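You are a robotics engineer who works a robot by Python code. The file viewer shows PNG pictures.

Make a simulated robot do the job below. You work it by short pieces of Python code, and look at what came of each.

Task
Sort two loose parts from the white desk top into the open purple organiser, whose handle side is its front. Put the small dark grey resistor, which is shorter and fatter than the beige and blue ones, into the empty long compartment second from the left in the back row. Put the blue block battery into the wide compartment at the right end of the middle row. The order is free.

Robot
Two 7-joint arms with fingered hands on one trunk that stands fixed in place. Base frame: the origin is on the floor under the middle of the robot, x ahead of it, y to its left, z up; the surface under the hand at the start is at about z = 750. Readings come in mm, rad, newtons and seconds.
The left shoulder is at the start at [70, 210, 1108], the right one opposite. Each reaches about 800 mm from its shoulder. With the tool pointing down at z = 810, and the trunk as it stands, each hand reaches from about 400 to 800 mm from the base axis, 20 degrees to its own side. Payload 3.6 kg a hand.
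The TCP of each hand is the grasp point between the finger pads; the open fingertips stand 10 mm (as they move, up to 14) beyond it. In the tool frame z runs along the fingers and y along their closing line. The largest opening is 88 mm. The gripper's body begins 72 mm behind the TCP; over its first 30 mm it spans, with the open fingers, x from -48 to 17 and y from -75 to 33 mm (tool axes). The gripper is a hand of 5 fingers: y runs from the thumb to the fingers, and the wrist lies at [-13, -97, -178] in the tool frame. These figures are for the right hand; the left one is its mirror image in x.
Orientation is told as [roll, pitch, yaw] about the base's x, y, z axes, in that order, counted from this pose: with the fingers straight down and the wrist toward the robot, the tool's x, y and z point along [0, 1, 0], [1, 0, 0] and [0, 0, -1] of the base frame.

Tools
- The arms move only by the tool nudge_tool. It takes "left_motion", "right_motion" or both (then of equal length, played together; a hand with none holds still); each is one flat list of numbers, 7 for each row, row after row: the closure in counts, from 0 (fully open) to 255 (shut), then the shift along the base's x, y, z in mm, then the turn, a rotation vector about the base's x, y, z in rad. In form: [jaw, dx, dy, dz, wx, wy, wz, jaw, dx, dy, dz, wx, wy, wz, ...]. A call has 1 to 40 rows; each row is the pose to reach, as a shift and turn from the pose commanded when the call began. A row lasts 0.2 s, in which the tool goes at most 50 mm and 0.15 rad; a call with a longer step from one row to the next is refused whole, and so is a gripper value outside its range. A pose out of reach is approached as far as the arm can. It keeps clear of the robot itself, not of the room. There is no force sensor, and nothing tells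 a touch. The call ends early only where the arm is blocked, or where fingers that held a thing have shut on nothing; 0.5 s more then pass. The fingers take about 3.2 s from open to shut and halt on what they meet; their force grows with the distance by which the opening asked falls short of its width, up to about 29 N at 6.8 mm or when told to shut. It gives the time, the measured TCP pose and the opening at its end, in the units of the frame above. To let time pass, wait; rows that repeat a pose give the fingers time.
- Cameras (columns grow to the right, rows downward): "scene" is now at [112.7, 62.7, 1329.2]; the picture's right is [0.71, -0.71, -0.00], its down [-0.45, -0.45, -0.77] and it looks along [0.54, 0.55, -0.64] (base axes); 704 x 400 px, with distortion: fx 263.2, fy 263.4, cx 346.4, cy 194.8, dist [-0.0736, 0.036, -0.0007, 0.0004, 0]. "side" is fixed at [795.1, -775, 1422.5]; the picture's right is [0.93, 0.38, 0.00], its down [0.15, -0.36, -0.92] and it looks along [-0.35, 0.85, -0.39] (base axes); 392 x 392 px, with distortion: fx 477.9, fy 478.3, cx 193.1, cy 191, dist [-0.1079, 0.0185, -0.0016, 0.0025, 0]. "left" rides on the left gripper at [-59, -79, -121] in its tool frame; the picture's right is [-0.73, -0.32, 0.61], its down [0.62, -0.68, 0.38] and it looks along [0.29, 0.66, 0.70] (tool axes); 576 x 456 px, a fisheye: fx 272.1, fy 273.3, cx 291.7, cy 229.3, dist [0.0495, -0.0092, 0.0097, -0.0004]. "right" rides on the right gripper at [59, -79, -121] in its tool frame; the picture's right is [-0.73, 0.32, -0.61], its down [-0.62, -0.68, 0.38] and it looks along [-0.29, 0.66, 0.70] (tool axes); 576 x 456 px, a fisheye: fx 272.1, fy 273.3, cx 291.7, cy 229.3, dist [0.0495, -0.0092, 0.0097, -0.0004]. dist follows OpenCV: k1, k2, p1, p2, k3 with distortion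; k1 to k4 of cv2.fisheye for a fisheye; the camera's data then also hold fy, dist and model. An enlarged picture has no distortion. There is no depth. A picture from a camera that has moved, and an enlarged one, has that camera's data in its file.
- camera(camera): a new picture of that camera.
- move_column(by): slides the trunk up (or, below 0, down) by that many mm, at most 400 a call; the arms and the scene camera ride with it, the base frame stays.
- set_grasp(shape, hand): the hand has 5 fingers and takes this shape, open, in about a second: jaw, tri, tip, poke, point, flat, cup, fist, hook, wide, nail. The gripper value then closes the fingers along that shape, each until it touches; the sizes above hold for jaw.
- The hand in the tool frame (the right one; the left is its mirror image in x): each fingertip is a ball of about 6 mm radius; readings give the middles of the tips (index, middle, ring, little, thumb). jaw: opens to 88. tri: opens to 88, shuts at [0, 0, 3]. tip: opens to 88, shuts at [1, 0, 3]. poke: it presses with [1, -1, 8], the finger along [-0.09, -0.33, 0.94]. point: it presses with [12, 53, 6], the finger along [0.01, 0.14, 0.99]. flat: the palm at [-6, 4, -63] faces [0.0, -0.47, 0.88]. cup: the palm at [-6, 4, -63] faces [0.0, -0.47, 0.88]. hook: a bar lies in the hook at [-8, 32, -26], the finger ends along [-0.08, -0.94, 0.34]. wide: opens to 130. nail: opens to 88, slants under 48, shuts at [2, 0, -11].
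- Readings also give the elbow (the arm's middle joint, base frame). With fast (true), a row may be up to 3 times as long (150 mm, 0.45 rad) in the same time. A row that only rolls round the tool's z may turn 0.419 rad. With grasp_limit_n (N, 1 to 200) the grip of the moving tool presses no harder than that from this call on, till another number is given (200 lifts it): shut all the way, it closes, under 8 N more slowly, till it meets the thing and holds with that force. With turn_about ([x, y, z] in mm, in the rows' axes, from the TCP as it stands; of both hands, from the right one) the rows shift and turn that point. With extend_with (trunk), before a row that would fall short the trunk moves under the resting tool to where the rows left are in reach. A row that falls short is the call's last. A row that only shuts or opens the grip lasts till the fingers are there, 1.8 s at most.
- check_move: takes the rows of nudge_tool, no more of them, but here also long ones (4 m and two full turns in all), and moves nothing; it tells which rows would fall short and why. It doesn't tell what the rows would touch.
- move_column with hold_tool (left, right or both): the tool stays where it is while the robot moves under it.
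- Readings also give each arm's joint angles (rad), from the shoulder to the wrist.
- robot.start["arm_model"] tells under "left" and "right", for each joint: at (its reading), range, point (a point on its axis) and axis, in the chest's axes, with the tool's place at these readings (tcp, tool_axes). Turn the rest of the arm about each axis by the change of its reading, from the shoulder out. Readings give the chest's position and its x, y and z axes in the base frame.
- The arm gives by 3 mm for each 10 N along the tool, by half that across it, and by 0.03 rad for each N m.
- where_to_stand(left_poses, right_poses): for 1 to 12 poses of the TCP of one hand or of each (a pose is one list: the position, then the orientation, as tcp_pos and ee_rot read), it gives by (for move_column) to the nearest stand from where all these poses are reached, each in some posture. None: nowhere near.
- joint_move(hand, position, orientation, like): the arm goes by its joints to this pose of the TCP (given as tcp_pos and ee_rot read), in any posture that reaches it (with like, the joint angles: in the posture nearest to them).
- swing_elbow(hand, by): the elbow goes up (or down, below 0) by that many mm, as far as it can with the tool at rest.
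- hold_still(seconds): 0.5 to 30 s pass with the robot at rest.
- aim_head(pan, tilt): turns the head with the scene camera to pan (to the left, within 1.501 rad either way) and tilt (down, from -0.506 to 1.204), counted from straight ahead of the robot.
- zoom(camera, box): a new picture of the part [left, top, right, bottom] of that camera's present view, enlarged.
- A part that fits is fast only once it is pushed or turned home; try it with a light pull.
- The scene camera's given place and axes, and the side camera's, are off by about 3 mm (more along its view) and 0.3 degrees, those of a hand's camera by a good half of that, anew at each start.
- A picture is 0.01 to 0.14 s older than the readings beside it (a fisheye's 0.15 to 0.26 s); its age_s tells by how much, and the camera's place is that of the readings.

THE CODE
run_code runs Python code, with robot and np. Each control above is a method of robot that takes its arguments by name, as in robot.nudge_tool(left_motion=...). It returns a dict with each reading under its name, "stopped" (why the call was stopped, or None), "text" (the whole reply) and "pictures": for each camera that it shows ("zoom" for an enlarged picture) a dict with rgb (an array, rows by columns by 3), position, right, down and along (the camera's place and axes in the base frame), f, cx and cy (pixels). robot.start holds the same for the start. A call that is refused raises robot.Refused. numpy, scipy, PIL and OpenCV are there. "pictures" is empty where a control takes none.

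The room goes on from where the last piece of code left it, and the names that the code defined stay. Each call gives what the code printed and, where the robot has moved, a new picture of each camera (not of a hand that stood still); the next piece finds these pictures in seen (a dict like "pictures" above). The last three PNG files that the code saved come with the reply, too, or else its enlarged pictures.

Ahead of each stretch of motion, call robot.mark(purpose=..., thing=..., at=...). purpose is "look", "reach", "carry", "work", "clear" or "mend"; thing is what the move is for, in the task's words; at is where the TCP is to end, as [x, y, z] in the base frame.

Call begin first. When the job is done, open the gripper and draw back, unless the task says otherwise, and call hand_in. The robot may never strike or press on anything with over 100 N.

Request:
begin()

```text
The code runs in /workdir/runs/start0.
t: 0.0
left_tcp_pos: [325.7, 488.6, 1097.8]
left_ee_rot: [-0.001, 0.002, 0.003]
left_width: 87.6
left_shape: jaw
left_fingertips: [[-5.1, 48.7, 2.0], [9.2, 50.0, 3.1], [22.7, 49.4, -0.5], [36.1, 48.9, -16.1], [0.1, -50.1, 1.5]]
left_joint angles: [1.066, 2.164, -0.747, 2.012, 1.986, -1.145, 0.012]
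left_elbow: [-56.3, 474.0, 1202.0]
right_tcp_pos: [568.4, 24.2, 1020.3]
right_ee_rot: [-0.001, 0.0, 0.001]
right_width: 87.6
right_shape: jaw
right_fingertips: [[5.0, 49.2, 2.2], [-9.1, 49.0, 2.2], [-23.0, 49.8, 0.0], [-36.3, 48.1, -16.1], [0.5, -49.9, 1.3]]
right_joint angles: [1.995, 0.243, -1.827, 1.571, -1.798, 1.265, -1.749]
right_elbow: [352.4, -256.0, 1224.6]
trunk travel left (down, up): [-643.0, 297.0]
chest position: [1.8, 0.9, 1107.8]
chest axes: [[1.0, 0.0004, -0.0018], [-0.0004, 1.0, -0.0016], [0.0018, 0.0016, 1.0]]
head pan, tilt: [0.787, 0.688]
at 0 s; pictures: scene, right, left, side
```

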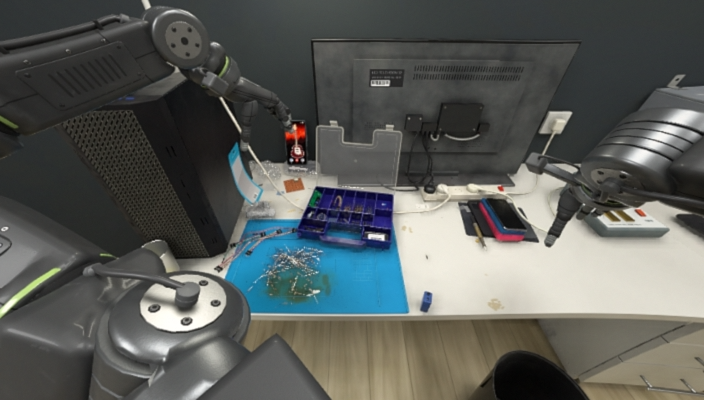

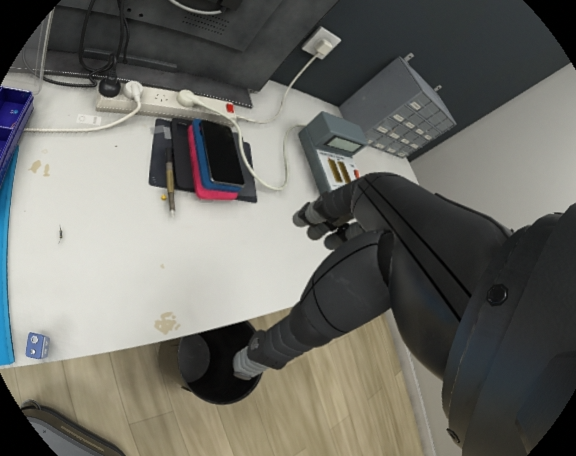

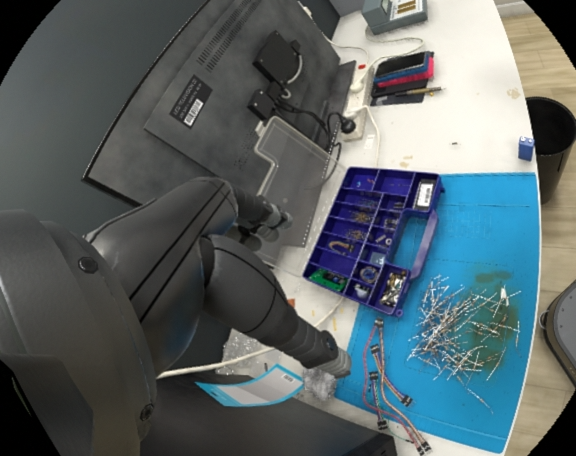

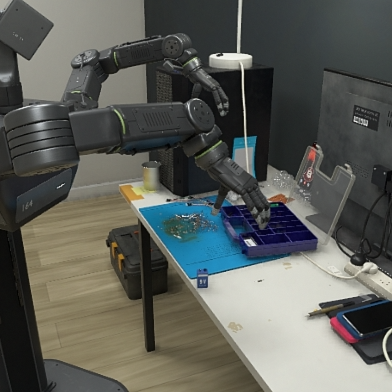

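```python
print(robot.start.keys())
for k,v in robot.start['pictures'].items():
    print(k,{a:b for a,b in v.items() if a!='rgb'})
print(robot.start['arm_model'])
z1=robot.zoom(camera='scene',box=[285,170,405,260])
z2=robot.zoom(camera='left',box=[290,155,460,325])
z3=robot.zoom(camera='right',box=[30,205,90,265])
print({a:b for a,b in z1['pictures']['zoom'].items() if a!='rgb'},z1['pictures']['zoom']['rgb'].shape)
```

```text
dict_keys(['stopped', 'text', 't', 'left_tcp_pos', 'left_ee_rot', 'left_width', 'left_shape', 'left_fingertips', 'left_joint angles', 'left_elbow', 'right_tcp_pos', 'right_ee_rot', 'right_width', 'right_shape', 'right_fingertips', 'right_joint angles', 'right_elbow', 'trunk travel left (down, up)', 'chest position', 'chest axes', 'head pan, tilt', 'pictures', 'arm_model'])
scene {'position': array([ 112.7,   62.7, 1329.2]), 'right': array([ 7.083e-01, -7.059e-01, -2.000e-04]), 'down': array([-0.4496, -0.4509, -0.7711]), 'along': array([ 0.5442,  0.5462, -0.6368]), 'f': 263.2, 'cx': 346.4, 'cy': 194.8, 'fy': 263.4, 'dist': array([-0.0736,  0.036 , -0.0007,  0.0004,  0.    ]), 'model': 'radial', 'age_s': 0.037}
right {'position': array([ 488.6,   83.5, 1141.1]), 'right': array([ 0.3218, -0.7265,  0.6071]), 'down': array([-0.6806, -0.6232, -0.3852]), 'along': array([ 0.6582, -0.2892, -0.6951]), 'f': 272.1, 'cx': 291.7, 'cy': 229.3, 'fy': 273.3, 'dist': array([ 0.0495, -0.0092,  0.0097, -0.0004]), 'model': 'fisheye', 'age_s': 0.182}
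left {'position': array([ 247.5,  429.7, 1217.5]), 'right': array([-0.3229, -0.7263, -0.6068]), 'down': array([-0.6822,  0.623 , -0.3827]), 'along': array([ 0.656 ,  0.2905, -0.6967]), 'f': 272.1, 'cx': 291.7, 'cy': 229.3, 'fy': 273.3, 'dist': array([ 0.0495, -0.0092,  0.0097, -0.0004]), 'model': 'fisheye', 'age_s': 0.225}
side {'position': array([ 795.1, -775. , 1422.5]), 'right': array([0.9252, 0.3795, 0.    ]), 'down': array([ 0.1493, -0.3639, -0.9194]), 'along': array([-0.3489,  0.8506, -0.3934]), 'f': 477.9, 'cx': 193.1, 'cy': 191.0, 'fy': 478.3, 'dist': array([-0.1079,  0.0185, -0.0016,  0.0025,  0.    ]), 'model': 'radial', 'age_s': 0.043}
{'left': {'at': [1.06605, 2.16386, -0.74752, 2.01202, 1.98636, -1.14424, 0.01222], 'range': [[-1.15192, 2.96706], [-0.40143, 2.56563], [-2.56563, 2.56563], [0.03491, 2.51327], [-2.86234, 2.86234], [-1.41372, 1.41372], [-3.00197, 3.00197]], 'point': [[68.0, 140.6, 0.5], [68.0, 208.5, 0.6], [22.9, 284.8, 25.5], [-57.6, 473.8, 94.5], [30.9, 499.3, 126.7], [224.1, 497.1, 170.3], [257.3, 497.3, 126.5]], 'axis': [[0.0, -1.0, -0.0016], [0.4819, -0.0014, 0.8762], [0.4897, -0.8288, -0.2707], [0.2052, 0.4113, -0.8881], [-0.9754, 0.0109, -0.2203], [-0.0088, -0.9999, -0.0105], [-0.6041, -0.0031, 0.7969]], 'slides': [False, False, False, False, False, False, False], 'tcp': [321.5, 485.2, -7.2], 'tool_axes': [[-0.0008, 1.0, 0.0032], [1.0, 0.0008, 0.0029], [0.0029, 0.0032, -1.0]]}, 'right': {'at': [1.99491, 0.24295, -1.82823, 1.57045, -1.79769, 1.26484, -1.74952], 'range': [[-1.15192, 2.96706], [-0.40143, 2.56563], [-2.56563, 2.56563], [0.03491, 2.51327], [-2.86234, 2.86234], [-1.41372, 1.41372], [-3.00197, 3.00197]], 'point': [[68.0, -144.2, 0.0], [68.0, -212.1, -0.1], [149.3, -234.3, 36.8], [348.3, -258.8, 119.0], [403.6, -178.3, 118.1], [466.5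, 7.6, 91.6], [499.7, 7.8, 47.8]], 'axis': [[0.0, -1.0, -0.0016], [0.4132, 0.0015, -0.9106], [0.8839, -0.2412, 0.4007], [-0.3439, 0.2456, 0.9063], [0.3174, 0.9388, -0.134], [-0.7837, 0.1801, -0.5944], [0.6047, 0.0028, -0.7965]], 'slides': [False, False, False, False, False, False, False], 'tcp': [564.0, 20.8, -85.8], 'tool_axes': [[0.0001, 1.0, 0.0036], [1.0, -0.0001, 0.0036], [0.0036, 0.0036, -1.0]]}}
{'position': array([ 112.7,   62.7, 1329.2]), 'right': array([ 7.083e-01, -7.059e-01, -2.000e-04]), 'down': array([-0.4496, -0.4509, -0.7711]), 'along': array([ 0.5442,  0.5462, -0.6368]), 'f': 1151.9, 'cx': 358.1, 'cy': 108.9, 'age_s': 0.037} (397, 704, 3)
at 0 s; pictures: 002_zoom.png, 003_zoom.png, 004_zoom.png
```

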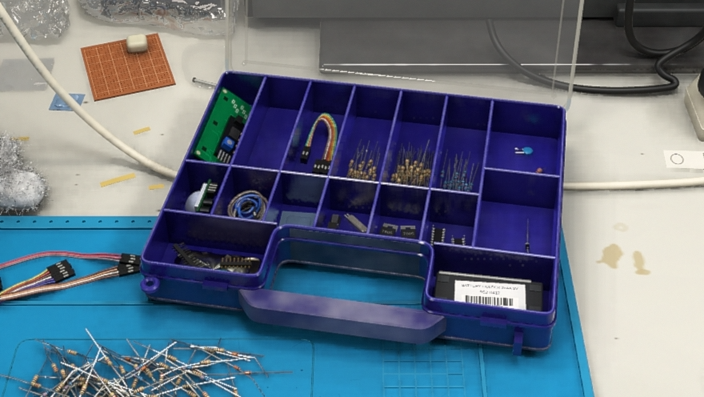

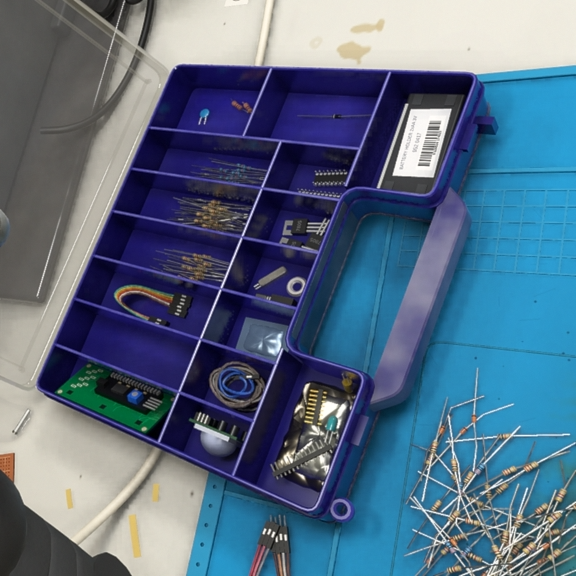

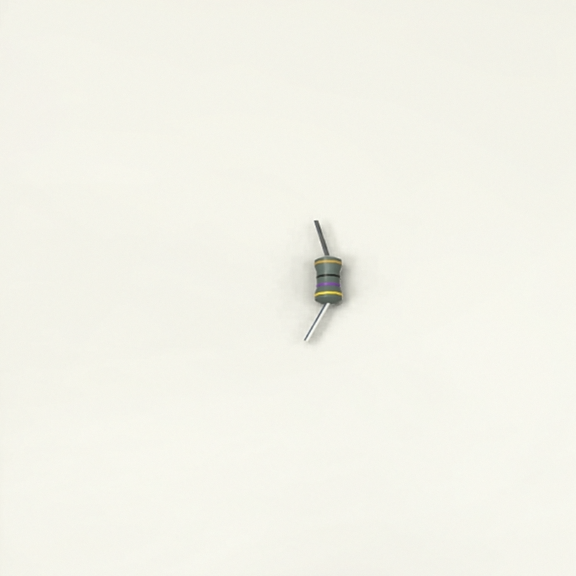

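```python
import cv2
from PIL import Image
def Z(cam,box):
    return robot.zoom(camera=cam,box=box)['pictures']['zoom']
def ray(p,u,v):
    x=(u-p['cx'])/p['f']; y=(v-p['cy'])/p.get('fy',p['f'])
    if 'dist' in p:
        pt=np.array([[[x,y]]],float)
        if p['model']=='fisheye': x,y=cv2.fisheye.undistortPoints(pt,np.eye(3),np.array(p['dist']))[0,0]
        else: x,y=cv2.undistortPoints(pt,np.eye(3),np.array(p['dist']))[0,0]
    d=p['right']*x+p['down']*y+p['along']
    return np.array(p['position'],float),d/np.linalg.norm(d)
def onz(p,u,v,z):
    o,d=ray(p,u,v); return o+d*(z-o[2])/d[2]
def tri(*obs):
    A=np.zeros((3,3));b=np.zeros(3);rs=[]
    for p,u,v in obs:
        o,d=ray(p,u,v);M=np.eye(3)-np.outer(d,d);A+=M;b+=M@o;rs.append((o,M))
    X=np.linalg.solve(A,b)
    return X.round(1),[round(float(np.linalg.norm(M@(X-o))),1) for o,M in rs]
def proj(p,X):
    X=np.atleast_2d(X)-p['position']
    c=np.stack([X@p['right'],X@p['down'],X@p['along']],1)
    xy=c[:,:2]/c[:,2:]
    if 'dist' in p:
        if p['model']=='fisheye': xy=cv2.fisheye.distortPoints(xy[None].astype(float),np.eye(3),np.array(p['dist']))[0]
        else: xy=cv2.projectPoints(c,np.zeros(3),np.zeros(3),np.eye(3),np.array(p['dist']))[0][:,0]
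    return xy*[p['f'],p.get('fy',p['f'])]+[p['cx'],p['cy']]
def save(name,*ims):
    ims=[i['rgb'] if isinstance(i,dict) else i for i in ims]
    h=max(i.shape[0] for i in ims)
    Image.fromarray(np.hstack([np.pad(i,((0,h-i.shape[0]),(0,0),(0,0))) for i in ims])).save(name)
orgS=z1['pictures']['zoom'];orgL=z2['pictures']['zoom'];resR=z3['pictures']['zoom']
resS=Z('scene',[407,245,447,268]); resL=Z('left',[435,124,475,164]); resD=Z('side',[277,270,317,310])
batS=Z('scene',[397,284,457,318]); batL=Z('left',[501,124,551,174]); batR=Z('right',[12,320,62,370]); batD=Z('side',[182,259,222,299])
save('a.png',resS,resL,resD); save('b.png',batS,batD); save('c.png',batL,batR)
for p in (resS,resL,resD,batS,batD,batL,batR): print(p['rgb'].shape,p['f'])
```

```text
(397, 704, 3) 3883.2
(576, 576, 3) 2148.8
(392, 392, 3) 4553.1
(397, 704, 3) 2886.8
(392, 392, 3) 4630.7
(576, 576, 3) 1303.0
(576, 576, 3) 1001.4
at 0 s; pictures: a.png, b.png, c.png
```

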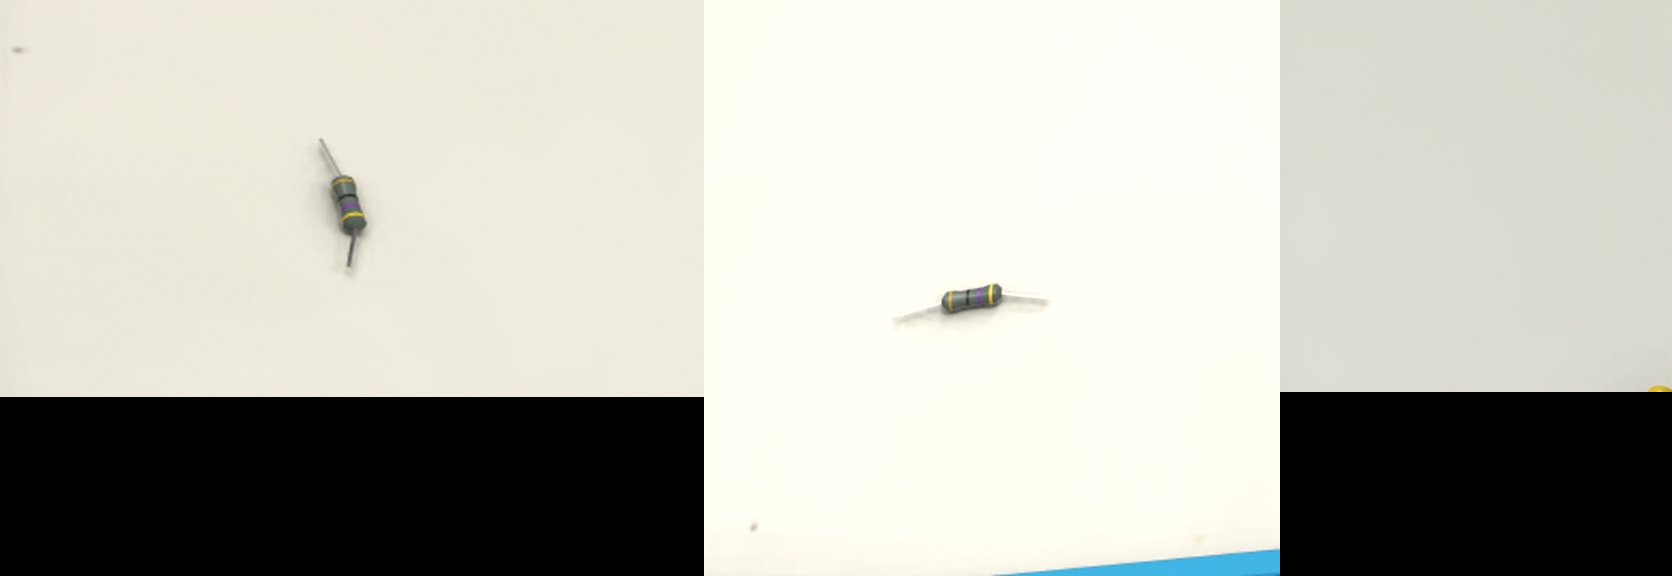

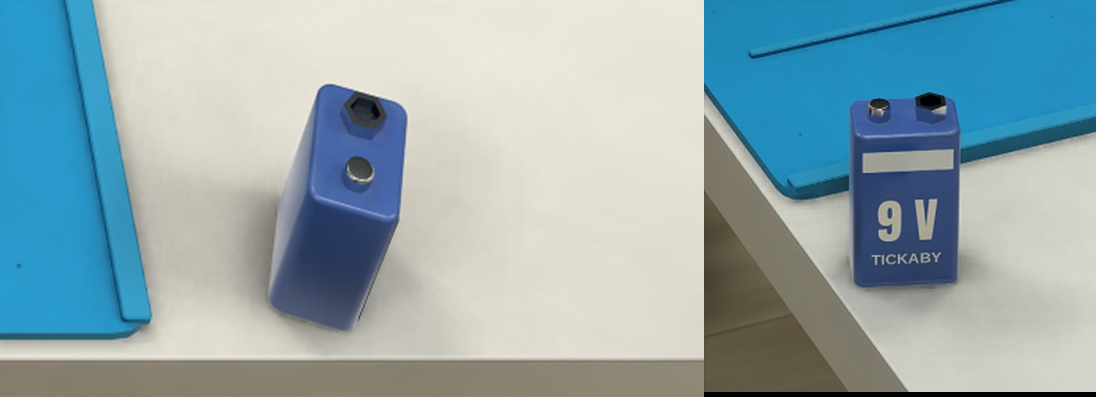

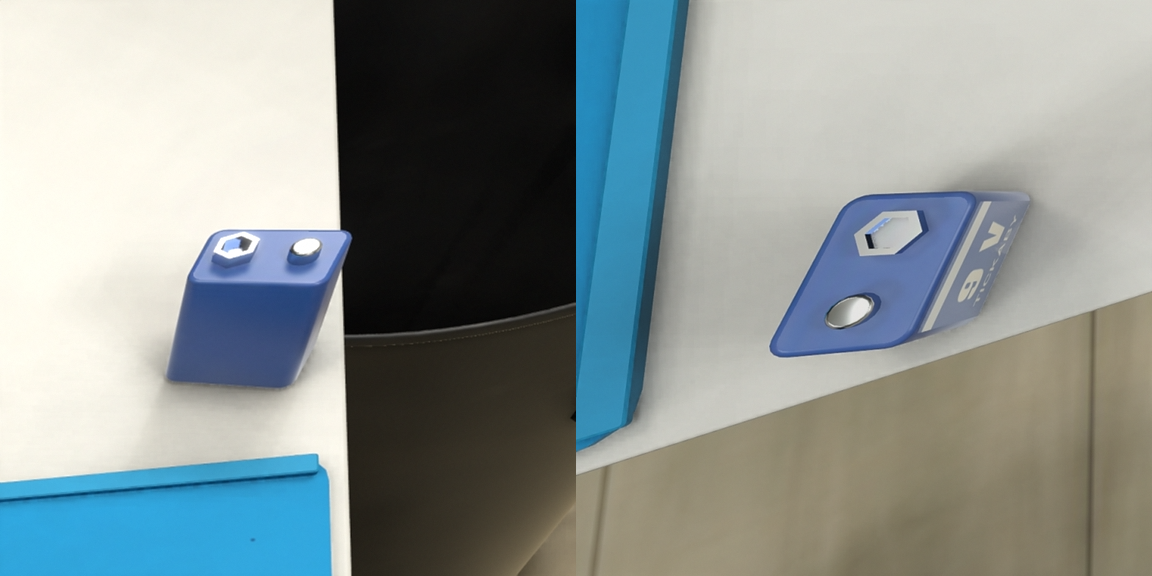

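```python
print('res c',tri((resS,348,205),(resL,972-704,298),(resR,328,280)))
print('res lead far',tri((resS,321,139),(resL,894-704,320),(resR,316,221)))
print('res lead near',tri((resS,349,267),(resL,1047-704,302),(resR,306,340)))
print('res end far',tri((resS,341,177),(resL,942-704,304),(resR,327,257)))
print('res end near',tri((resS,355,231),(resL,1002-704,293),(resR,328,303)))
print('speck',tri((resS,18,50),(resL,753-704,526)))
print('bat round',tri((batS,360,169),(batD,879-704,104),(batL,306,247),(batR,849-576,312)))
print('bat hex',tri((batS,366,108),(batD,931-704,100),(batL,237,245),(batR,889-576,233)))
print('bat round',tri((batS,360,169),(batL,306,247),(batR,849-576,312)))
print('bat hex',tri((batS,366,108),(batL,237,245),(batR,889-576,233)))
print('mat',tri((batS,150,320),(batL,318,455),(batR,628-576,424),(batD,795-704,184)))
oS1=Z('scene',[295,178,355,228]); oS2=Z('scene',[355,188,405,248]); oL1=Z('left',[295,225,385,315]); oL2=Z('left',[345,150,435,240]); oD=Z('side',[220,180,325,285])
save('a.png',oS1,oL1); save('b.png',oS2,oL2); save('c.png',oD)
```

```text
res c (array([574. , 220. , 749.7]), [2.1, 1.3, 1.4])
res lead far (array([583.2, 231.7, 749.4]), [2.4, 1.7, 1.4])
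res lead near (array([562. , 212.7, 749.1]), [2.5, 1.8, 1.4])
res end far (array([577.9, 224.1, 749.9]), [2.3, 1.6, 1.3])
res end near (array([570.1, 216.1, 749.6]), [2.1, 1.2, 1.5])
speck (array([564.5, 283.1, 745.5]), [1.0, 1.0])
bat round (array([440.5, 143.9, 795.7]), [3.0, 4.6, 2.2, 1.5])
bat hex (array([452.1, 149.7, 796.3]), [3.1, 4.6, 2.0, 1.5])
bat round (array([441.9, 144.7, 796.1]), [2.3, 1.4, 1.3])
bat hex (array([453.4, 150.5, 796.7]), [2.3, 1.4, 1.2])
mat (array([409.9, 163.4, 751.9]), [2.5, 2.2, 1.6, 4.6])
at 0 s; pictures: a.png, b.png, c.png
```

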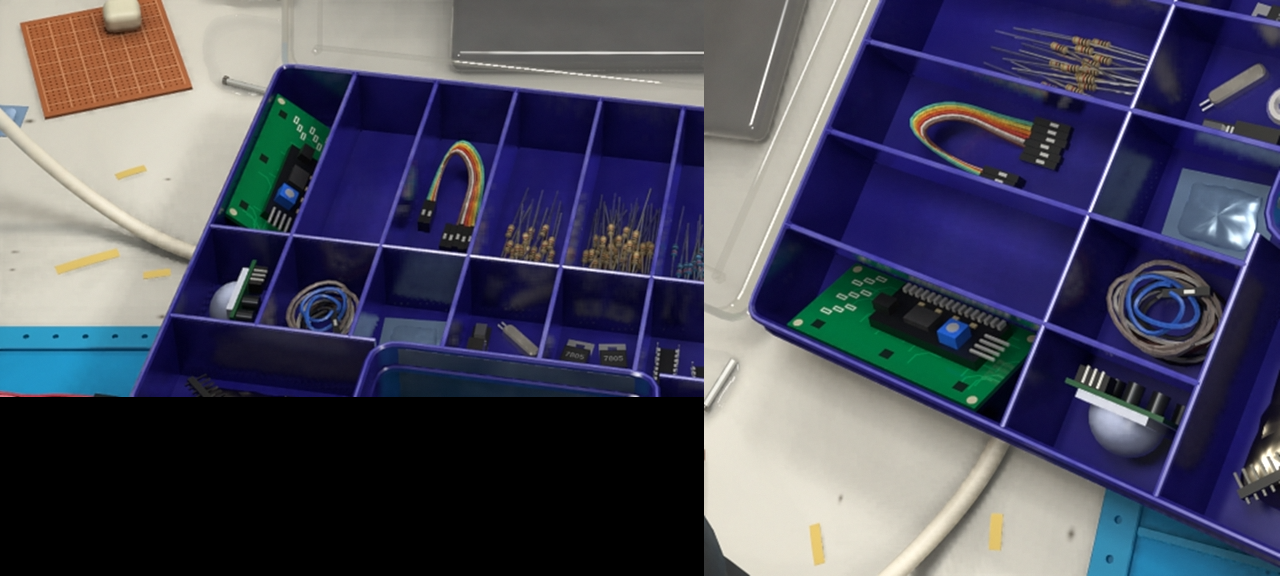

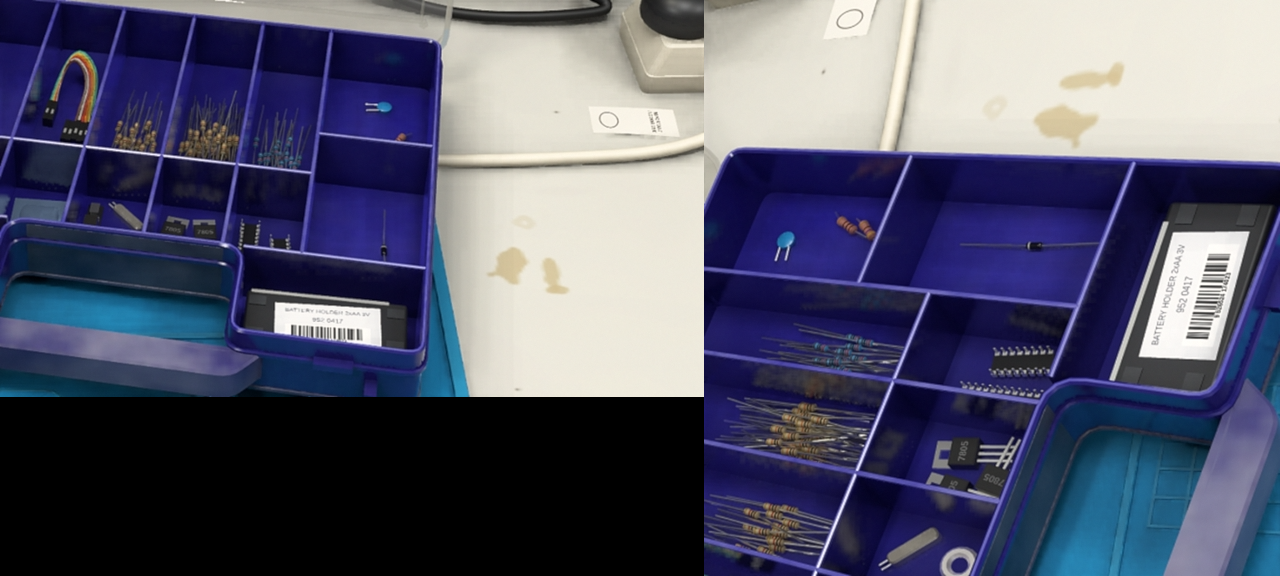

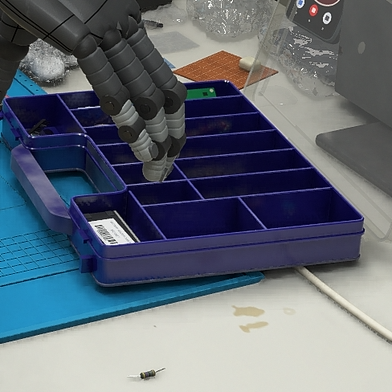

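```python
C2=[tri((oS1,357,74),(oL1,790-704,227)),tri((oS1,437,83),(oL1,829-704,131)),tri((oS1,381,246),(oL1,1088-704,215)),tri((oS1,291,235),(oL1,1043-704,326))]
for c in C2: print('C2',c)
CB=[tri((oS2,320,133),(oL2,860-704,284)),tri((oS2,434,146),(oL2,911-704,156)),tri((oS2,425,268),(oL2,1133-704,164)),tri((oS2,303,253),(oL2,1077-704,305))]
for c in CB: print('CB',c)
print('diode',tri((oS2,384,250),(oL2,1035-704,246)))
print('cap',tri((oS2,384,106),(oL2,786-704,240)))
print('stain',tri((oS2,510,265),(oL2,1066-704,123)))
S0=robot.start['pictures']
lidS=Z('scene',[295,110,415,200]); lidL=Z('left',[220,100,380,260])
save('a.png',lidS,lidL)
a=Z('side',[130,40,300,210]); b=Z('scene',[130,50,330,270])
save('b.png',b,a)
print(proj(S0['scene'],[[574,220,750]]))
```

```text
C2 (array([553.6, 605.7, 785.7]), [1.4, 1.4])
C2 (array([574.1, 577.3, 785.8]), [0.8, 0.8])
C2 (array([488.6, 517.3, 787.5]), [0.7, 0.7])
C2 (array([467.9, 546.1, 787.9]), [0.7, 0.7])
CB (array([591. , 419.4, 787.1]), [1.6, 1.6])
CB (array([622.1, 377.3, 786.2]), [1.4, 1.4])
CB (array([557.3, 332.6, 788. ]), [1.2, 1.2])
CB (array([527.5, 374.8, 788.2]), [0.9, 0.9])
diode (array([576.4, 366.8, 759.4]), [1.3, 1.3])
cap (array([654.2, 428.7, 758.5]), [1.3, 1.3])
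stain (array([620.4, 327.1, 746.4]), [1.4, 1.4])
[[426.06470255 256.92978106]]
at 0 s; pictures: a.png, b.png
```

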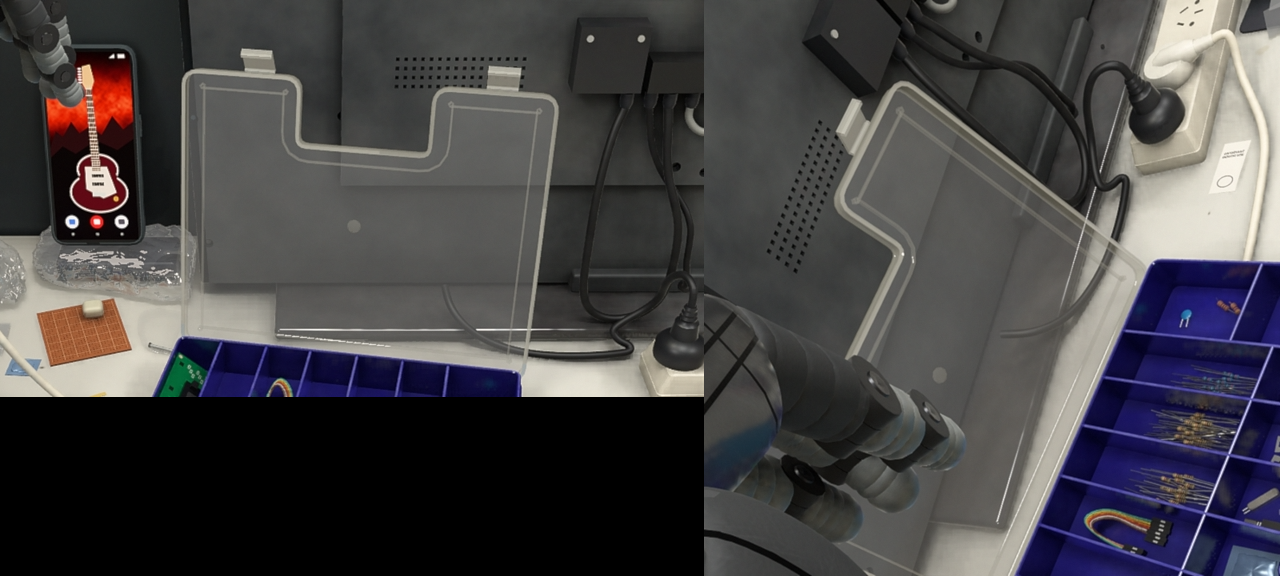

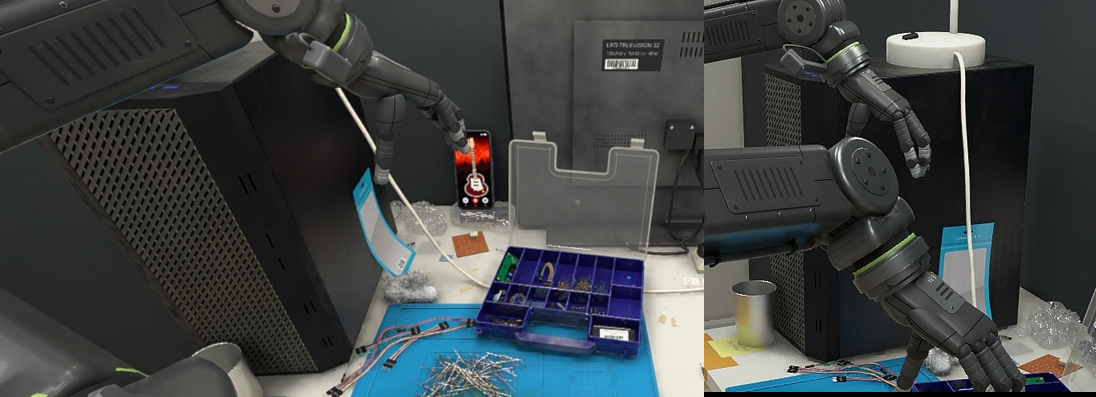

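```python
from scipy.spatial.transform import Rotation as Rot
print('lid',tri((lidS,539,111),(lidL,899-704,111)),tri((lidS,451,104),(lidL,856-704,201)),tri((lidS,353,226),(lidL,939-704,375)))
for uv in [(222,255),(178,258),(250,180)]: print('pc',onz(S0['scene'],*uv,748))
# battery top corners
for uv in [(318,83),(409,102),(399,220),(307,196)]: print(onz(batS,*uv,793).round(1))
for uv in [(210,229),(353,231),(332,284),(187,281)]: print(onz(batL,*uv,793).round(1))
for uv in [(850-576,196),(980-576,191),(908-576,346),(766-576,357)]: print(onz(batR,*uv,793).round(1))
p0=np.array(robot.start['left_tcp_pos'])
def row(j,p,yaw): return [j,*(np.array(p)-p0),0,0,np.radians(yaw)]
m=row(100,[448,148,860],27)+row(100,[448,148,786],27)+row(100,[448,148,860],27)+row(100,[569,383,860],35)+row(100,[569,383,795],35)+row(100,[569,383,860],35)+row(100,[574,220,820],-44)+row(100,[574,220,745],-44)+row(100,[574,220,850],-44)+row(100,[521,561,850],35)+row(100,[521,561,760],35)
print(robot.check_move(left_motion=[float(x) for x in m])['text'])
```

```text
lid (array([749.8, 477.3, 954.5]), [1.2, 1.2]) (array([712.6, 527. , 955.1]), [1.5, 1.5]) (array([652. , 562.7, 865.5]), [0.6, 0.6])
pc [182.52531514 618.78988182 748.        ]
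pc [ 89.08479608 694.70680313 748.        ]
pc [414.18768577 878.95306395 748.        ]
[455.7 159.3 793. ]
[465.  144.2 793. ]
[441.8 132.6 793. ]
[433.4 147.9 793. ]
[462.7 148.2 793. ]
[438.9 136.7 793. ]
[430.5 150.5 793. ]
[454.2 162.6 793. ]
[454.7 161.6 793. ]
[462.4 146.5 793. ]
[438.9 134.3 793. ]
[431.5 149.6 793. ]
left hand would fall short: row 2, 3, 8, 9 (row 2: joint 1, 2 at its end (1 is at the shoulder); short by 75.0 mm and 0.0 rad; another posture of the arm reaches the last pose; with extend_with the robot looks for a place from which the rows are in reach)
left fingertips at the last pose, as now bent (base frame): [[563.0, 584.0, 759.0], [555.0, 596.0, 758.0], [547.0, 608.0, 761.0], [538.0, 617.0, 777.0], [479.0, 531.0, 760.0]]
at 0 s; pictures: scene, side
```

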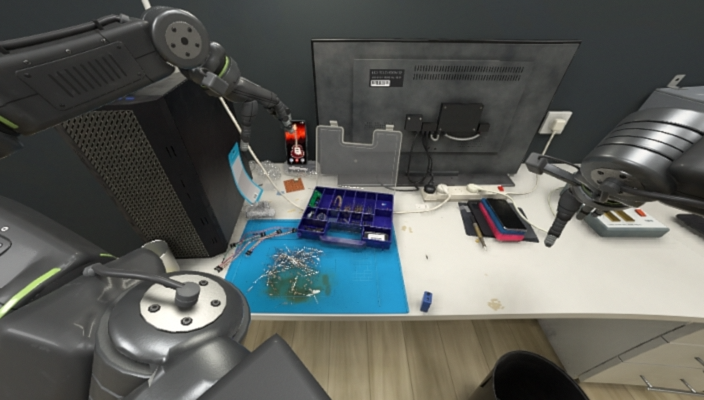

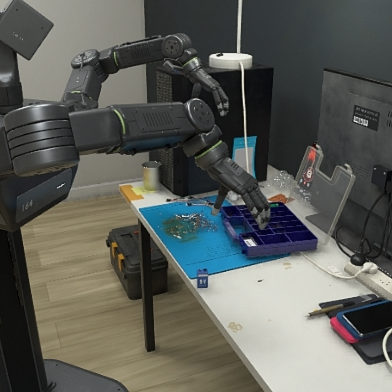

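```python
from scipy.optimize import least_squares
AM=robot.start['arm_model']
chest=np.array(robot.start['chest position']); CA=np.array(robot.start['chest axes']).T
R0=np.array([[0,1,0],[1,0,0],[0,0,-1.]]).T
def Rt(rpy): return Rot.from_euler('xyz',rpy).as_matrix()@R0
def fk(h,q,dz=0):
    m=AM[h];R=np.eye(3);t=np.zeros(3);pts=[]
    for i in range(7):
        p=np.array(m['point'][i]);a=np.array(m['axis'][i]);a=a/np.linalg.norm(a)
        pts.append(R@p+t)
        Ri=Rot.from_rotvec(a*(q[i]-m['at'][i])).as_matrix()
        t=R@(p-Ri@p)+t;R=R@Ri
    c=chest+[0,0,dz]
    return CA@(R@m['tcp']+t)+c, CA@R@np.array(m['tool_axes']).T, np.array([CA@p+c for p in pts])
def ik(h,p,R,q0,dz=0,w=0.3):
    rg=np.array(AM[h]['range'])
    def f(q):
        P,Q,_=fk(h,q,dz)
        return np.r_[P-p,300*Rot.from_matrix(Q@R.T).as_rotvec(),w*(q-q0)]
    s=least_squares(f,np.clip(q0,rg[:,0]+.01,rg[:,1]-.01),bounds=(rg[:,0],rg[:,1]),max_nfev=60)
    return s.x,np.linalg.norm(s.fun[:6])
rng=np.random.default_rng(0)
def scan(h,p,yaw,dz=0,n=14):
    rg=np.array(AM[h]['range']);out=[]
    for k in range(n):
        q,e=ik(h,np.array(p,float),Rt([0,0,np.radians(yaw)]),rng.uniform(rg[:,0],rg[:,1]),dz)
        if e<1: out.append((q.round(2).tolist(),fk(h,q,dz)[2][3].round(0).tolist(),round(float(np.minimum(q-rg[:,0],rg[:,1]-q).min()),2)))
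    print(h,p,yaw,dz)
    for o in sorted(out,key=lambda o:o[1][2]): print('  ',o)
scan('left',[448,148,786],27); scan('left',[448,148,786],-63); scan('left',[569,383,795],35); scan('left',[574,220,745],-44); scan('left',[521,561,760],35)
```

```text
left [448, 148, 786] 27 0
   ([1.68, 0.6, -2.22, 2.16, -2.41, 1.41, -0.86], [337.0, 362.0, 1119.0], 0.0)
   ([1.68, 0.6, -2.22, 2.16, -2.41, 1.41, -0.86], [337.0, 362.0, 1119.0], 0.0)
   ([1.68, 0.6, -2.22, 2.16, 0.74, -1.41, 2.28], [337.0, 362.0, 1119.0], 0.0)
   ([1.96, 0.32, -2.57, 2.16, 0.84, -1.14, 2.56], [353.0, 292.0, 1197.0], 0.0)
left [448, 148, 786] -63 0
   ([0.3, 0.59, -0.36, 1.99, 1.03, -1.41, -0.49], [173.0, 372.0, 867.0], 0.0)
   ([0.3, 0.59, -0.36, 1.99, -2.11, 1.41, 2.65], [173.0, 372.0, 867.0], 0.0)
   ([0.31, 0.62, -0.39, 1.99, 1.05, -1.39, -0.47], [174.0, 378.0, 872.0], 0.02)
   ([0.37, 0.71, -0.49, 1.99, -2.04, 1.3, 2.72], [180.0, 399.0, 891.0], 0.12)
   ([1.37, 1.03, -1.81, 1.99, -1.75, 0.6, 3.0], [248.0, 457.0, 1065.0], 0.0)
   ([1.37, 1.03, -1.81, 1.99, -1.75, 0.6, 3.0], [248.0, 457.0, 1065.0], 0.0)
left [569, 383, 795] 35 0
   ([0.53, 0.79, -0.45, 1.63, 0.39, -1.41, 0.96], [205.0, 419.0, 927.0], 0.0)
   ([0.86, 1.02, -1.03, 1.63, 0.61, -1.26, 1.25], [217.0, 458.0, 1001.0], 0.15)
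   ([0.89, 1.03, -1.07, 1.63, 0.62, -1.25, 1.27], [218.0, 459.0, 1006.0], 0.17)
   ([0.98, 1.05, -1.19, 1.63, -2.49, 1.22, -1.83], [221.0, 462.0, 1018.0], 0.19)
   ([1.72, -0.36, 2.22, 1.63, 2.16, 0.52, 2.02], [365.0, 123.0, 1133.0], 0.04)
   ([1.74, -0.34, 2.26, 1.63, 2.16, 0.5, 1.98], [365.0, 128.0, 1140.0], 0.06)
   ([1.77, -0.32, 2.3, 1.63, 2.17, 0.47, 1.94], [366.0, 134.0, 1147.0], 0.08)
   ([1.92, 0.87, -2.55, 1.63, -2.21, 0.8, -1.35], [276.0, 433.0, 1157.0], 0.01)
   ([-1.15, 2.36, 0.44, 1.63, 0.96, -0.71, 1.88], [287.0, 417.0, 1176.0], 0.0)
   ([1.91, -0.16, 2.54, 1.63, -0.82, -0.29, -1.58], [366.0, 177.0, 1188.0], 0.02)
   ([1.92, -0.14, 2.57, 1.63, 2.35, 0.28, 1.51], [365.0, 182.0, 1191.0], 0.0)
   ([1.92, -0.14, 2.57, 1.63, 2.35, 0.28, 1.51], [365.0, 182.0, 1191.0], 0.0)
left [574, 220, 745] -44 0
   ([0.46, 0.27, -0.04, 1.44, 0.71, -1.41, -0.73], [228.0, 290.0, 856.0], 0.0)
   ([1.05, 0.87, -1.39, 1.44, -1.69, 0.69, 2.85], [263.0, 426.0, 1004.0], 0.15)
   ([1.13, 0.88, -1.5, 1.44, -1.64, 0.64, 2.86], [268.0, 427.0, 1016.0], 0.15)
   ([1.5, 0.82, -2.08, 1.44, 1.83, -0.38, -0.34], [296.0, 417.0, 1077.0], 0.49)
   ([1.57, -0.4, 2.2, 1.44, 2.16, 1.19, 1.02], [361.0, 111.0, 1091.0], 0.0)
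   ([1.57, -0.4, 2.2, 1.44, 2.16, 1.19, 1.02], [361.0, 111.0, 1091.0], 0.0)
   ([1.67, 0.73, -2.38, 1.44, -0.91, 0.24, 2.57], [313.0, 399.0, 1110.0], 0.19)
   ([1.66, -0.33, 2.36, 1.44, -1.08, -1.1, -2.18], [367.0, 129.0, 1113.0], 0.07)
   ([1.74, 0.66, -2.54, 1.44, -0.42, 0.17, 2.18], [323.0, 383.0, 1128.0], 0.03)
left [521, 561, 760] 35 0
   ([0.4, 0.45, 0.5, 1.34, 0.16, -1.26, 0.03], [199.0, 356.0, 869.0], 0.15)
   ([0.37, 0.51, 0.42, 1.34, 0.22, -1.25, 0.1], [189.0, 369.0, 873.0], 0.17)
   ([0.33, 0.59, 0.33, 1.33, 0.3, -1.22, 0.19], [177.0, 388.0, 881.0], 0.19)
   ([0.32, 0.64, 0.28, 1.33, 0.34, -1.21, 0.25], [171.0, 398.0, 886.0], 0.21)
   ([0.27, 0.85, 0.01, 1.33, 0.53, -1.11, 0.47], [152.0, 441.0, 922.0], 0.31)
   ([0.94, 1.29, -1.31, 1.33, 0.91, -0.74, 0.99], [164.0, 497.0, 1048.0], 0.68)
   ([1.5, 0.09, 2.06, 1.33, 2.24, 0.75, 1.87], [371.0, 263.0, 1072.0], 0.49)
   ([1.82, 1.17, -2.57, 1.34, -2.09, 0.46, -1.83], [206.0, 486.0, 1118.0], 0.0)
   ([-1.15, 2.21, 0.1, 1.33, 0.99, -0.24, 1.71], [250.0, 455.0, 1157.0], 0.0)
   ([-1.15, 2.31, -0.04, 1.33, 0.79, -0.15, 2.05], [269.0, 438.0, 1166.0], 0.01)
at 0 s; pictures: none, as the robot has not moved
```

```python
from scipy.optimize import minimize
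rgL=np.array(AM['left']['range'])
def family(p,yaw,dz):
    out=[]
    for q3 in np.arange(-2.2,0.3,0.3):
        q,e=ik('left',np.array(p,float),Rt([0,0,np.radians(yaw)]),np.array([0.3-0.6*q3,0.9,q3,1.5,0.9,-1,0.5]),dz,w=np.array([.05,.05,3,.05,.05,.05,.05]))
        if e<1: out.append((round(float(np.minimum(q-rgL[:,0],rgL[:,1]-q).min()),2),q.round(2).tolist(),fk('left',q,dz)[2][3].round(0).tolist()))
    return out
for dz in (80,130,180):
    print('dz',dz)
    for p,y in [([448,148,870],27),([448,148,786],27),([569,383,860],35),([574,220,745],-44),([521,561,760],35)]:
        f=family(p,y,dz)
        print(' ',p,y,[o[0] for o in f],max(f) if f else None)
print(robot.where_to_stand(left_poses=[[448,148,860,0,0,.47],[448,148,786,0,0,.47],[569,383,795,0,0,.61],[574,220,745,0,0,-.77],[521,561,760,0,0,.61]])['text'])
```

```text
dz 80
  [448, 148, 870] 27 [0.0, 0.0, 0.0, 0.0, 0.0, 0.0, 0.0, 0.0, 0.0] (0.0, [1.69, 0.6, -2.22, 2.16, 0.75, -1.41, 2.28], [337.0, 363.0, 1203.0])
  [448, 148, 786] 27 [0.03, 0.0, 0.0, 0.0, 0.0, 0.0, 0.0, 0.1, 0.0] (0.1, [-0.09, -0.3, -0.1, 1.99, -0.6, -1.31, 0.43], [72.0, 115.0, 895.0])
  [569, 383, 860] 35 [0.37, 0.4, 0.32, 0.25, 0.18, 0.1, 0.02, 0.0, 0.0] (0.4, [1.46, 1.04, -1.9, 1.61, 0.77, -1.02, 1.55], [246.0, 461.0, 1159.0])
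  [574, 220, 745] -44 [0.37, 0.67, 0.94, 0.81, 0.68, 0.53, 0.38, 0.23, 0.1] (0.94, [1.05, 0.76, -1.6, 1.22, 1.65, -0.47, -0.48], [280.0, 399.0, 1066.0])
  [521, 561, 760] 35 [0.37, 0.67, 0.9, 0.84, 0.78, 0.7, 0.62, 0.54, 0.46] (0.9, [0.99, 1.15, -1.6, 1.12, 0.88, -0.51, 1.14], [196.0, 477.0, 1103.0])
dz 130
  [448, 148, 870] 27 [0.01, 0.0, 0.0, 0.0, 0.0, 0.0, 0.0, 0.0, 0.0] (0.01, [1.52, 0.59, -2.2, 2.07, 0.62, -1.41, 2.28], [337.0, 360.0, 1208.0])
  [448, 148, 786] 27 [0.09, 0.0, 0.0, 0.0, 0.0, 0.0, 0.05, 0.15, 0.0] (0.15, [-0.11, -0.25, -0.1, 1.85, -0.58, -1.18, 0.53], [65.0, 130.0, 940.0])
  [569, 383, 860] 35 [0.37, 0.48, 0.41, 0.34, 0.27, 0.2, 0.14, 0.1, 0.11] (0.48, [1.35, 0.98, -1.9, 1.51, 0.7, -0.93, 1.62], [256.0, 449.0, 1186.0])
  [574, 220, 745] -44 [0.07, 0.67, 0.97, 0.88, 0.75, 0.62, 0.49, 0.37, 0.26] (0.97, [0.97, 0.65, -1.6, 1.02, 1.84, -0.41, -0.73], [284.0, 373.0, 1089.0])
  [521, 561, 760] 35 [0.37, 0.67, 0.87, 0.87, 0.87, 0.82, 0.75, 0.68, 0.63] (0.87, [0.9, 1.02, -1.6, 0.91, 0.89, -0.4, 1.13], [215.0, 455.0, 1121.0])
dz 180
  [448, 148, 870] 27 [0.05, 0.0, 0.0, 0.0, 0.0, 0.0, 0.0, 0.11, 0.0] (0.11, [-0.1, -0.29, -0.1, 1.94, -0.59, -1.27, 0.46], [69.0, 120.0, 993.0])
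  [448, 148, 786] 27 [0.16, 0.09, 0.05, 0.04, 0.05, 0.1, 0.2, 0.19, 0.0] (0.2, [-0.03, 0.1, -0.4, 1.68, -0.44, -1.21, 0.96], [87.0, 229.0, 981.0])
  [569, 383, 860] 35 [0.37, 0.57, 0.5, 0.44, 0.38, 0.32, 0.27, 0.25, 0.26] (0.57, [1.23, 0.91, -1.9, 1.37, 0.63, -0.85, 1.68], [266.0, 434.0, 1209.0])
  [574, 220, 745] -44 [0.0, 0.24, 0.66, 0.68, 0.68, 0.68, 0.62, 0.52, 0.45] (0.68, [0.79, 0.48, -1.3, 0.71, 1.86, -0.5, -1.04], [277.0, 328.0, 1093.0])
  [521, 561, 760] 35 [0.37, 0.52, 0.52, 0.52, 0.52, 0.52, 0.52, 0.52, 0.52] (0.52, [0.91, 0.8, -1.9, 0.55, 1.32, -0.19, 0.94], [247.0, 411.0, 1137.0])
by: -100.0
at 0 s; pictures: scene, side
```

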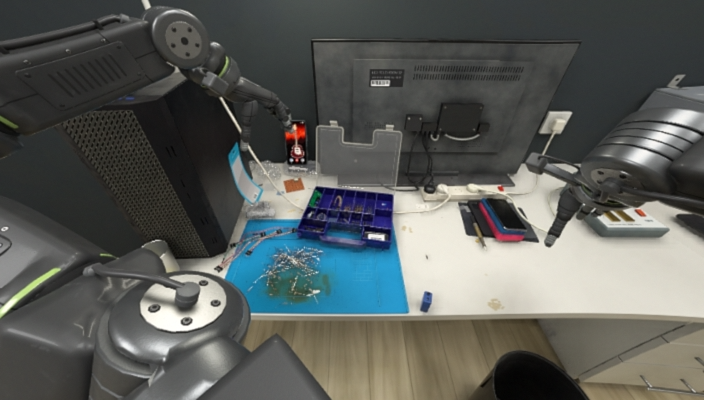

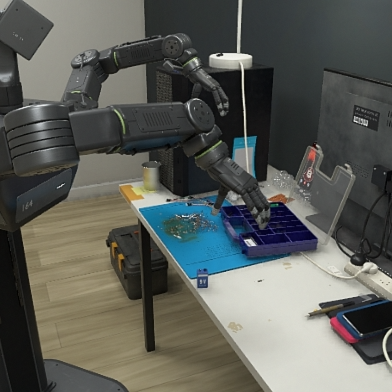

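```python
qs=np.array(robot.start['left_joint angles'])
for p,y in [([448,148,860],-62),([448,148,786],-62),([569,383,850],35),([569,383,795],35)]:
    print(p,y)
    for o in family(p,y,0): print('   ',o)
qg=np.array(family([448,148,860],-62,0)[2][1])
for s in np.linspace(0,1,9):
    P,R,pts=fk('left',qs+(qg-qs)*s); print(P.round(0),pts[3].round(0),pts[5].round(0),R[:,2].round(2))
def box(p,X,r):
    u,v=proj(p,X)[0]; return [int(u-r),int(v-r),int(u+r),int(v+r)]
cS=Z('scene',box(S0['scene'],[574,376,775],19)); cL=Z('left',box(S0['left'],[574,376,775],26))
save('a.png',cS,cL)
```

```text
[448, 148, 860] -62
    (0.37, [1.89, 1.0, -2.2, 2.08, 1.61, -0.53, -0.09], [251.0, 455.0, 1150.0])
    (0.43, [1.65, 1.07, -1.9, 2.08, 1.53, -0.68, -0.09], [242.0, 465.0, 1112.0])
    (0.43, [1.39, 1.09, -1.6, 2.08, 1.47, -0.81, -0.1], [235.0, 468.0, 1078.0])
    (0.43, [1.14, 1.07, -1.3, 2.08, 1.42, -0.93, -0.13], [228.0, 466.0, 1044.0])
    (0.34, [0.89, 1.02, -1.0, 2.08, 1.36, -1.07, -0.16], [221.0, 458.0, 1006.0])
    (0.17, [0.67, 0.9, -0.7, 2.08, 1.28, -1.25, -0.21], [214.0, 439.0, 961.0])
    (0.0, [0.52, 0.76, -0.49, 2.08, 1.2, -1.41, -0.26], [208.0, 411.0, 921.0])
    (0.0, [0.52, 0.76, -0.49, 2.08, 1.2, -1.41, -0.26], [208.0, 411.0, 921.0])
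    (0.0, [0.52, 0.76, -0.49, 2.08, 1.2, -1.41, -0.26], [208.0, 411.0, 921.0])
[448, 148, 786] -62
    (0.37, [1.68, 0.95, -2.2, 1.99, 1.41, -0.41, -0.03], [268.0, 445.0, 1112.0])
    (0.52, [1.44, 1.02, -1.9, 1.99, 1.37, -0.56, -0.09], [251.0, 456.0, 1075.0])
    (0.52, [1.2, 1.04, -1.6, 1.99, 1.33, -0.69, -0.14], [237.0, 460.0, 1042.0])
    (0.52, [0.95, 1.03, -1.3, 1.99, 1.29, -0.82, -0.19], [223.0, 457.0, 1008.0])
    (0.45, [0.71, 0.97, -1.0, 1.99, 1.24, -0.96, -0.24], [209.0, 448.0, 971.0])
    (0.28, [0.49, 0.85, -0.7, 1.99, 1.16, -1.14, -0.32], [192.0, 427.0, 927.0])
    (0.04, [0.31, 0.63, -0.4, 1.99, 1.04, -1.37, -0.45], [174.0, 381.0, 874.0])
    (0.0, [0.29, 0.59, -0.36, 1.99, 1.02, -1.41, -0.47], [171.0, 371.0, 866.0])
    (0.0, [0.29, 0.59, -0.36, 1.99, 1.02, -1.41, -0.47], [171.0, 371.0, 866.0])
[569, 383, 850] 35
    (0.37, [1.85, 1.04, -2.2, 1.7, 0.96, -1.03, 1.53], [242.0, 463.0, 1139.0])
    (0.28, [1.63, 1.1, -1.9, 1.7, 0.89, -1.13, 1.45], [234.0, 470.0, 1108.0])
    (0.2, [1.4, 1.12, -1.6, 1.7, 0.83, -1.21, 1.37], [228.0, 472.0, 1080.0])
    (0.13, [1.17, 1.1, -1.3, 1.7, 0.77, -1.29, 1.29], [223.0, 471.0, 1052.0])
    (0.05, [0.95, 1.06, -1.0, 1.69, 0.69, -1.37, 1.2], [219.0, 465.0, 1021.0])
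    (0.0, [0.84, 1.01, -0.84, 1.69, 0.64, -1.41, 1.14], [217.0, 459.0, 1002.0])
    (0.0, [0.84, 1.01, -0.84, 1.69, 0.64, -1.41, 1.14], [217.0, 459.0, 1002.0])
    (0.0, [0.84, 1.01, -0.83, 1.69, 0.64, -1.41, 1.14], [217.0, 459.0, 1002.0])
    (0.0, [0.84, 1.01, -0.83, 1.69, 0.64, -1.41, 1.14], [217.0, 458.0, 1002.0])
[569, 383, 795] 35
    (0.37, [1.7, 1.0, -2.2, 1.63, 0.86, -0.95, 1.63], [256.0, 455.0, 1116.0])
    (0.37, [1.5, 1.06, -1.9, 1.63, 0.8, -1.04, 1.53], [243.0, 463.0, 1086.0])
    (0.29, [1.28, 1.08, -1.6, 1.63, 0.74, -1.12, 1.44], [233.0, 466.0, 1057.0])
    (0.22, [1.05, 1.06, -1.3, 1.63, 0.68, -1.19, 1.34], [225.0, 464.0, 1029.0])
    (0.15, [0.84, 1.01, -1.0, 1.63, 0.6, -1.27, 1.24], [216.0, 457.0, 998.0])
    (0.07, [0.65, 0.92, -0.7, 1.63, 0.5, -1.35, 1.11], [209.0, 442.0, 962.0])
    (0.0, [0.53, 0.79, -0.45, 1.63, 0.39, -1.41, 0.96], [205.0, 419.0, 927.0])
    (0.0, [0.53, 0.79, -0.45, 1.63, 0.39, -1.41, 0.96], [205.0, 419.0, 927.0])
    (0.0, [0.53, 0.79, -0.45, 1.63, 0.39, -1.41, 0.96], [205.0, 419.0, 927.0])
[ 323.  486. 1099.] [ -56.  475. 1202.] [ 226.  498. 1277.] [ 0.  0. -1.]
[ 354.  468. 1058.] [ -26.  494. 1177.] [ 261.  496. 1236.] [-0.01 -0.04 -1.  ]
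[ 384.  439. 1019.] [   8.  508. 1154.] [ 296.  482. 1196.] [-0.02 -0.06 -1.  ]
[411. 401. 983.] [  44.  515. 1133.] [ 330.  458. 1160.] [-0.04 -0.07 -1.  ]
[432. 356. 952.] [  82.  517. 1115.] [ 360.  424. 1128.] [-0.05 -0.08 -1.  ]
[447. 306. 924.] [ 121.  513. 1101.] [ 384.  384. 1100.] [-0.05 -0.07 -1.  ]
[455. 254. 899.] [ 160.  503. 1089.] [ 401.  338. 1076.] [-0.05 -0.05 -1.  ]
[455. 201. 877.] [ 198.  488. 1081.] [ 412.  290. 1055.] [-0.03 -0.02 -1.  ]
[448. 150. 858.] [ 234.  468. 1077.] [ 414.  241. 1036.] [-0.01  0.   -1.  ]
at 0 s; pictures: a.png
```

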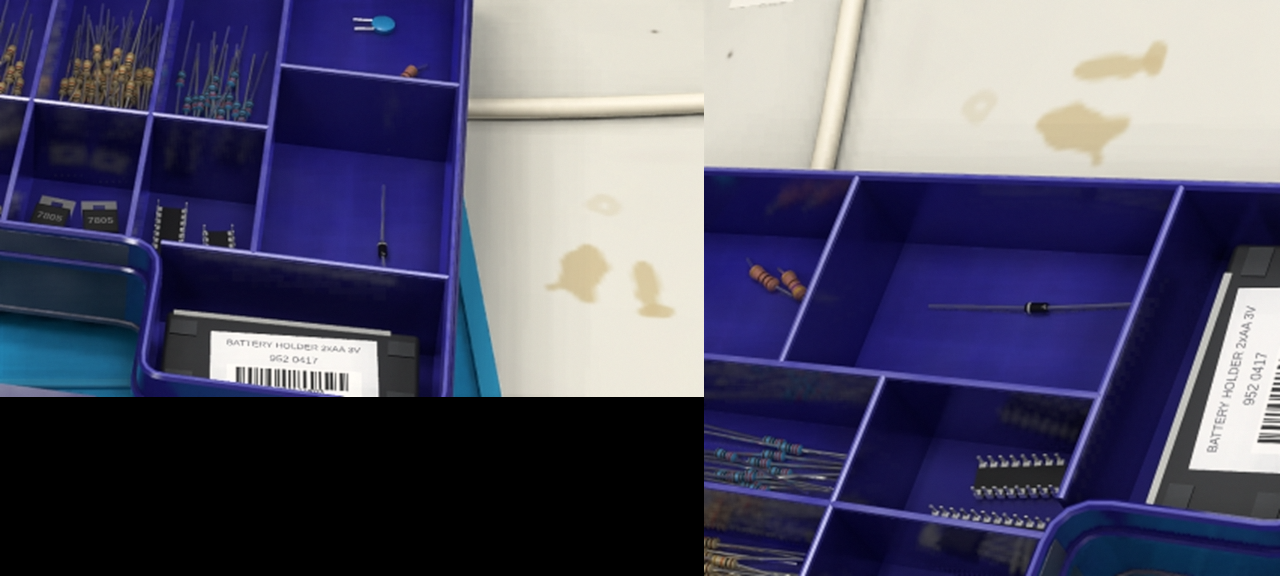

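```python
print('pc',tri((b,345,365),(a,832-704,360)), onz(b,345,365,748),onz(b,322,372,748),onz(b,252,374,748))
cs=[tri((cS,282,65),(cL,781-704,360)),tri((cS,458,86),(cL,857-704,178)),tri((cS,447,276),(cL,1182-704,187)),tri((cS,254,253),(cL,1098-704,396))]
print(cs)
cb=np.array([c[0] for c in cs]); cbc=cb.mean(0)
ea=(cb[0]+cb[1]-cb[2]-cb[3]);ea[2]=0;ea/=np.linalg.norm(ea); er=np.array([ea[1],-ea[0],0])
print(cbc,np.degrees(np.arctan2(ea[1],ea[0])))
def loc(X): X=np.array(X)-cbc; return np.array([X@ea,X@er,X[2]]).round(1)
print([loc(c) for c in cb])
print('diode',loc(tri((cS,382,250),(cL,1038-704,308))[0]),loc(tri((cS,384,185),(cL,929-704,306))[0]))
print('floor corner',loc(tri((cS,446,161),(cL,906-704,243))[0]))
```

```text
pc (array([190.7, 621.6, 749.2]), [3.2, 3.2]) [188.75832184 619.23766584 748.        ] [157.70647491 631.43889798 748.        ] [ 80.02349015 703.62131668 748.        ]
[(array([591.5, 419.3, 787.2]), [1.0, 1.0]), (array([621.2, 377.5, 786.7]), [1.1, 1.1]), (array([556.7, 332.4, 789.1]), [1.3, 1.3]), (array([527.5, 375.2, 788.1]), [1.0, 1.0])]
[574.225 376.1   787.775] 34.766967230938796
[array([ 38.8, -25.6,  -0.6]), array([39.4, 25.6, -1.1]), array([-39.3,  25.9,   1.3]), array([-38.9, -25.9,   0.3])]
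diode [ -3.6   9.  -28.5] [ 24.5   7.9 -30.2]
floor corner [ 37.6  25.2 -30.3]
at 0 s; pictures: none, as the robot has not moved
```

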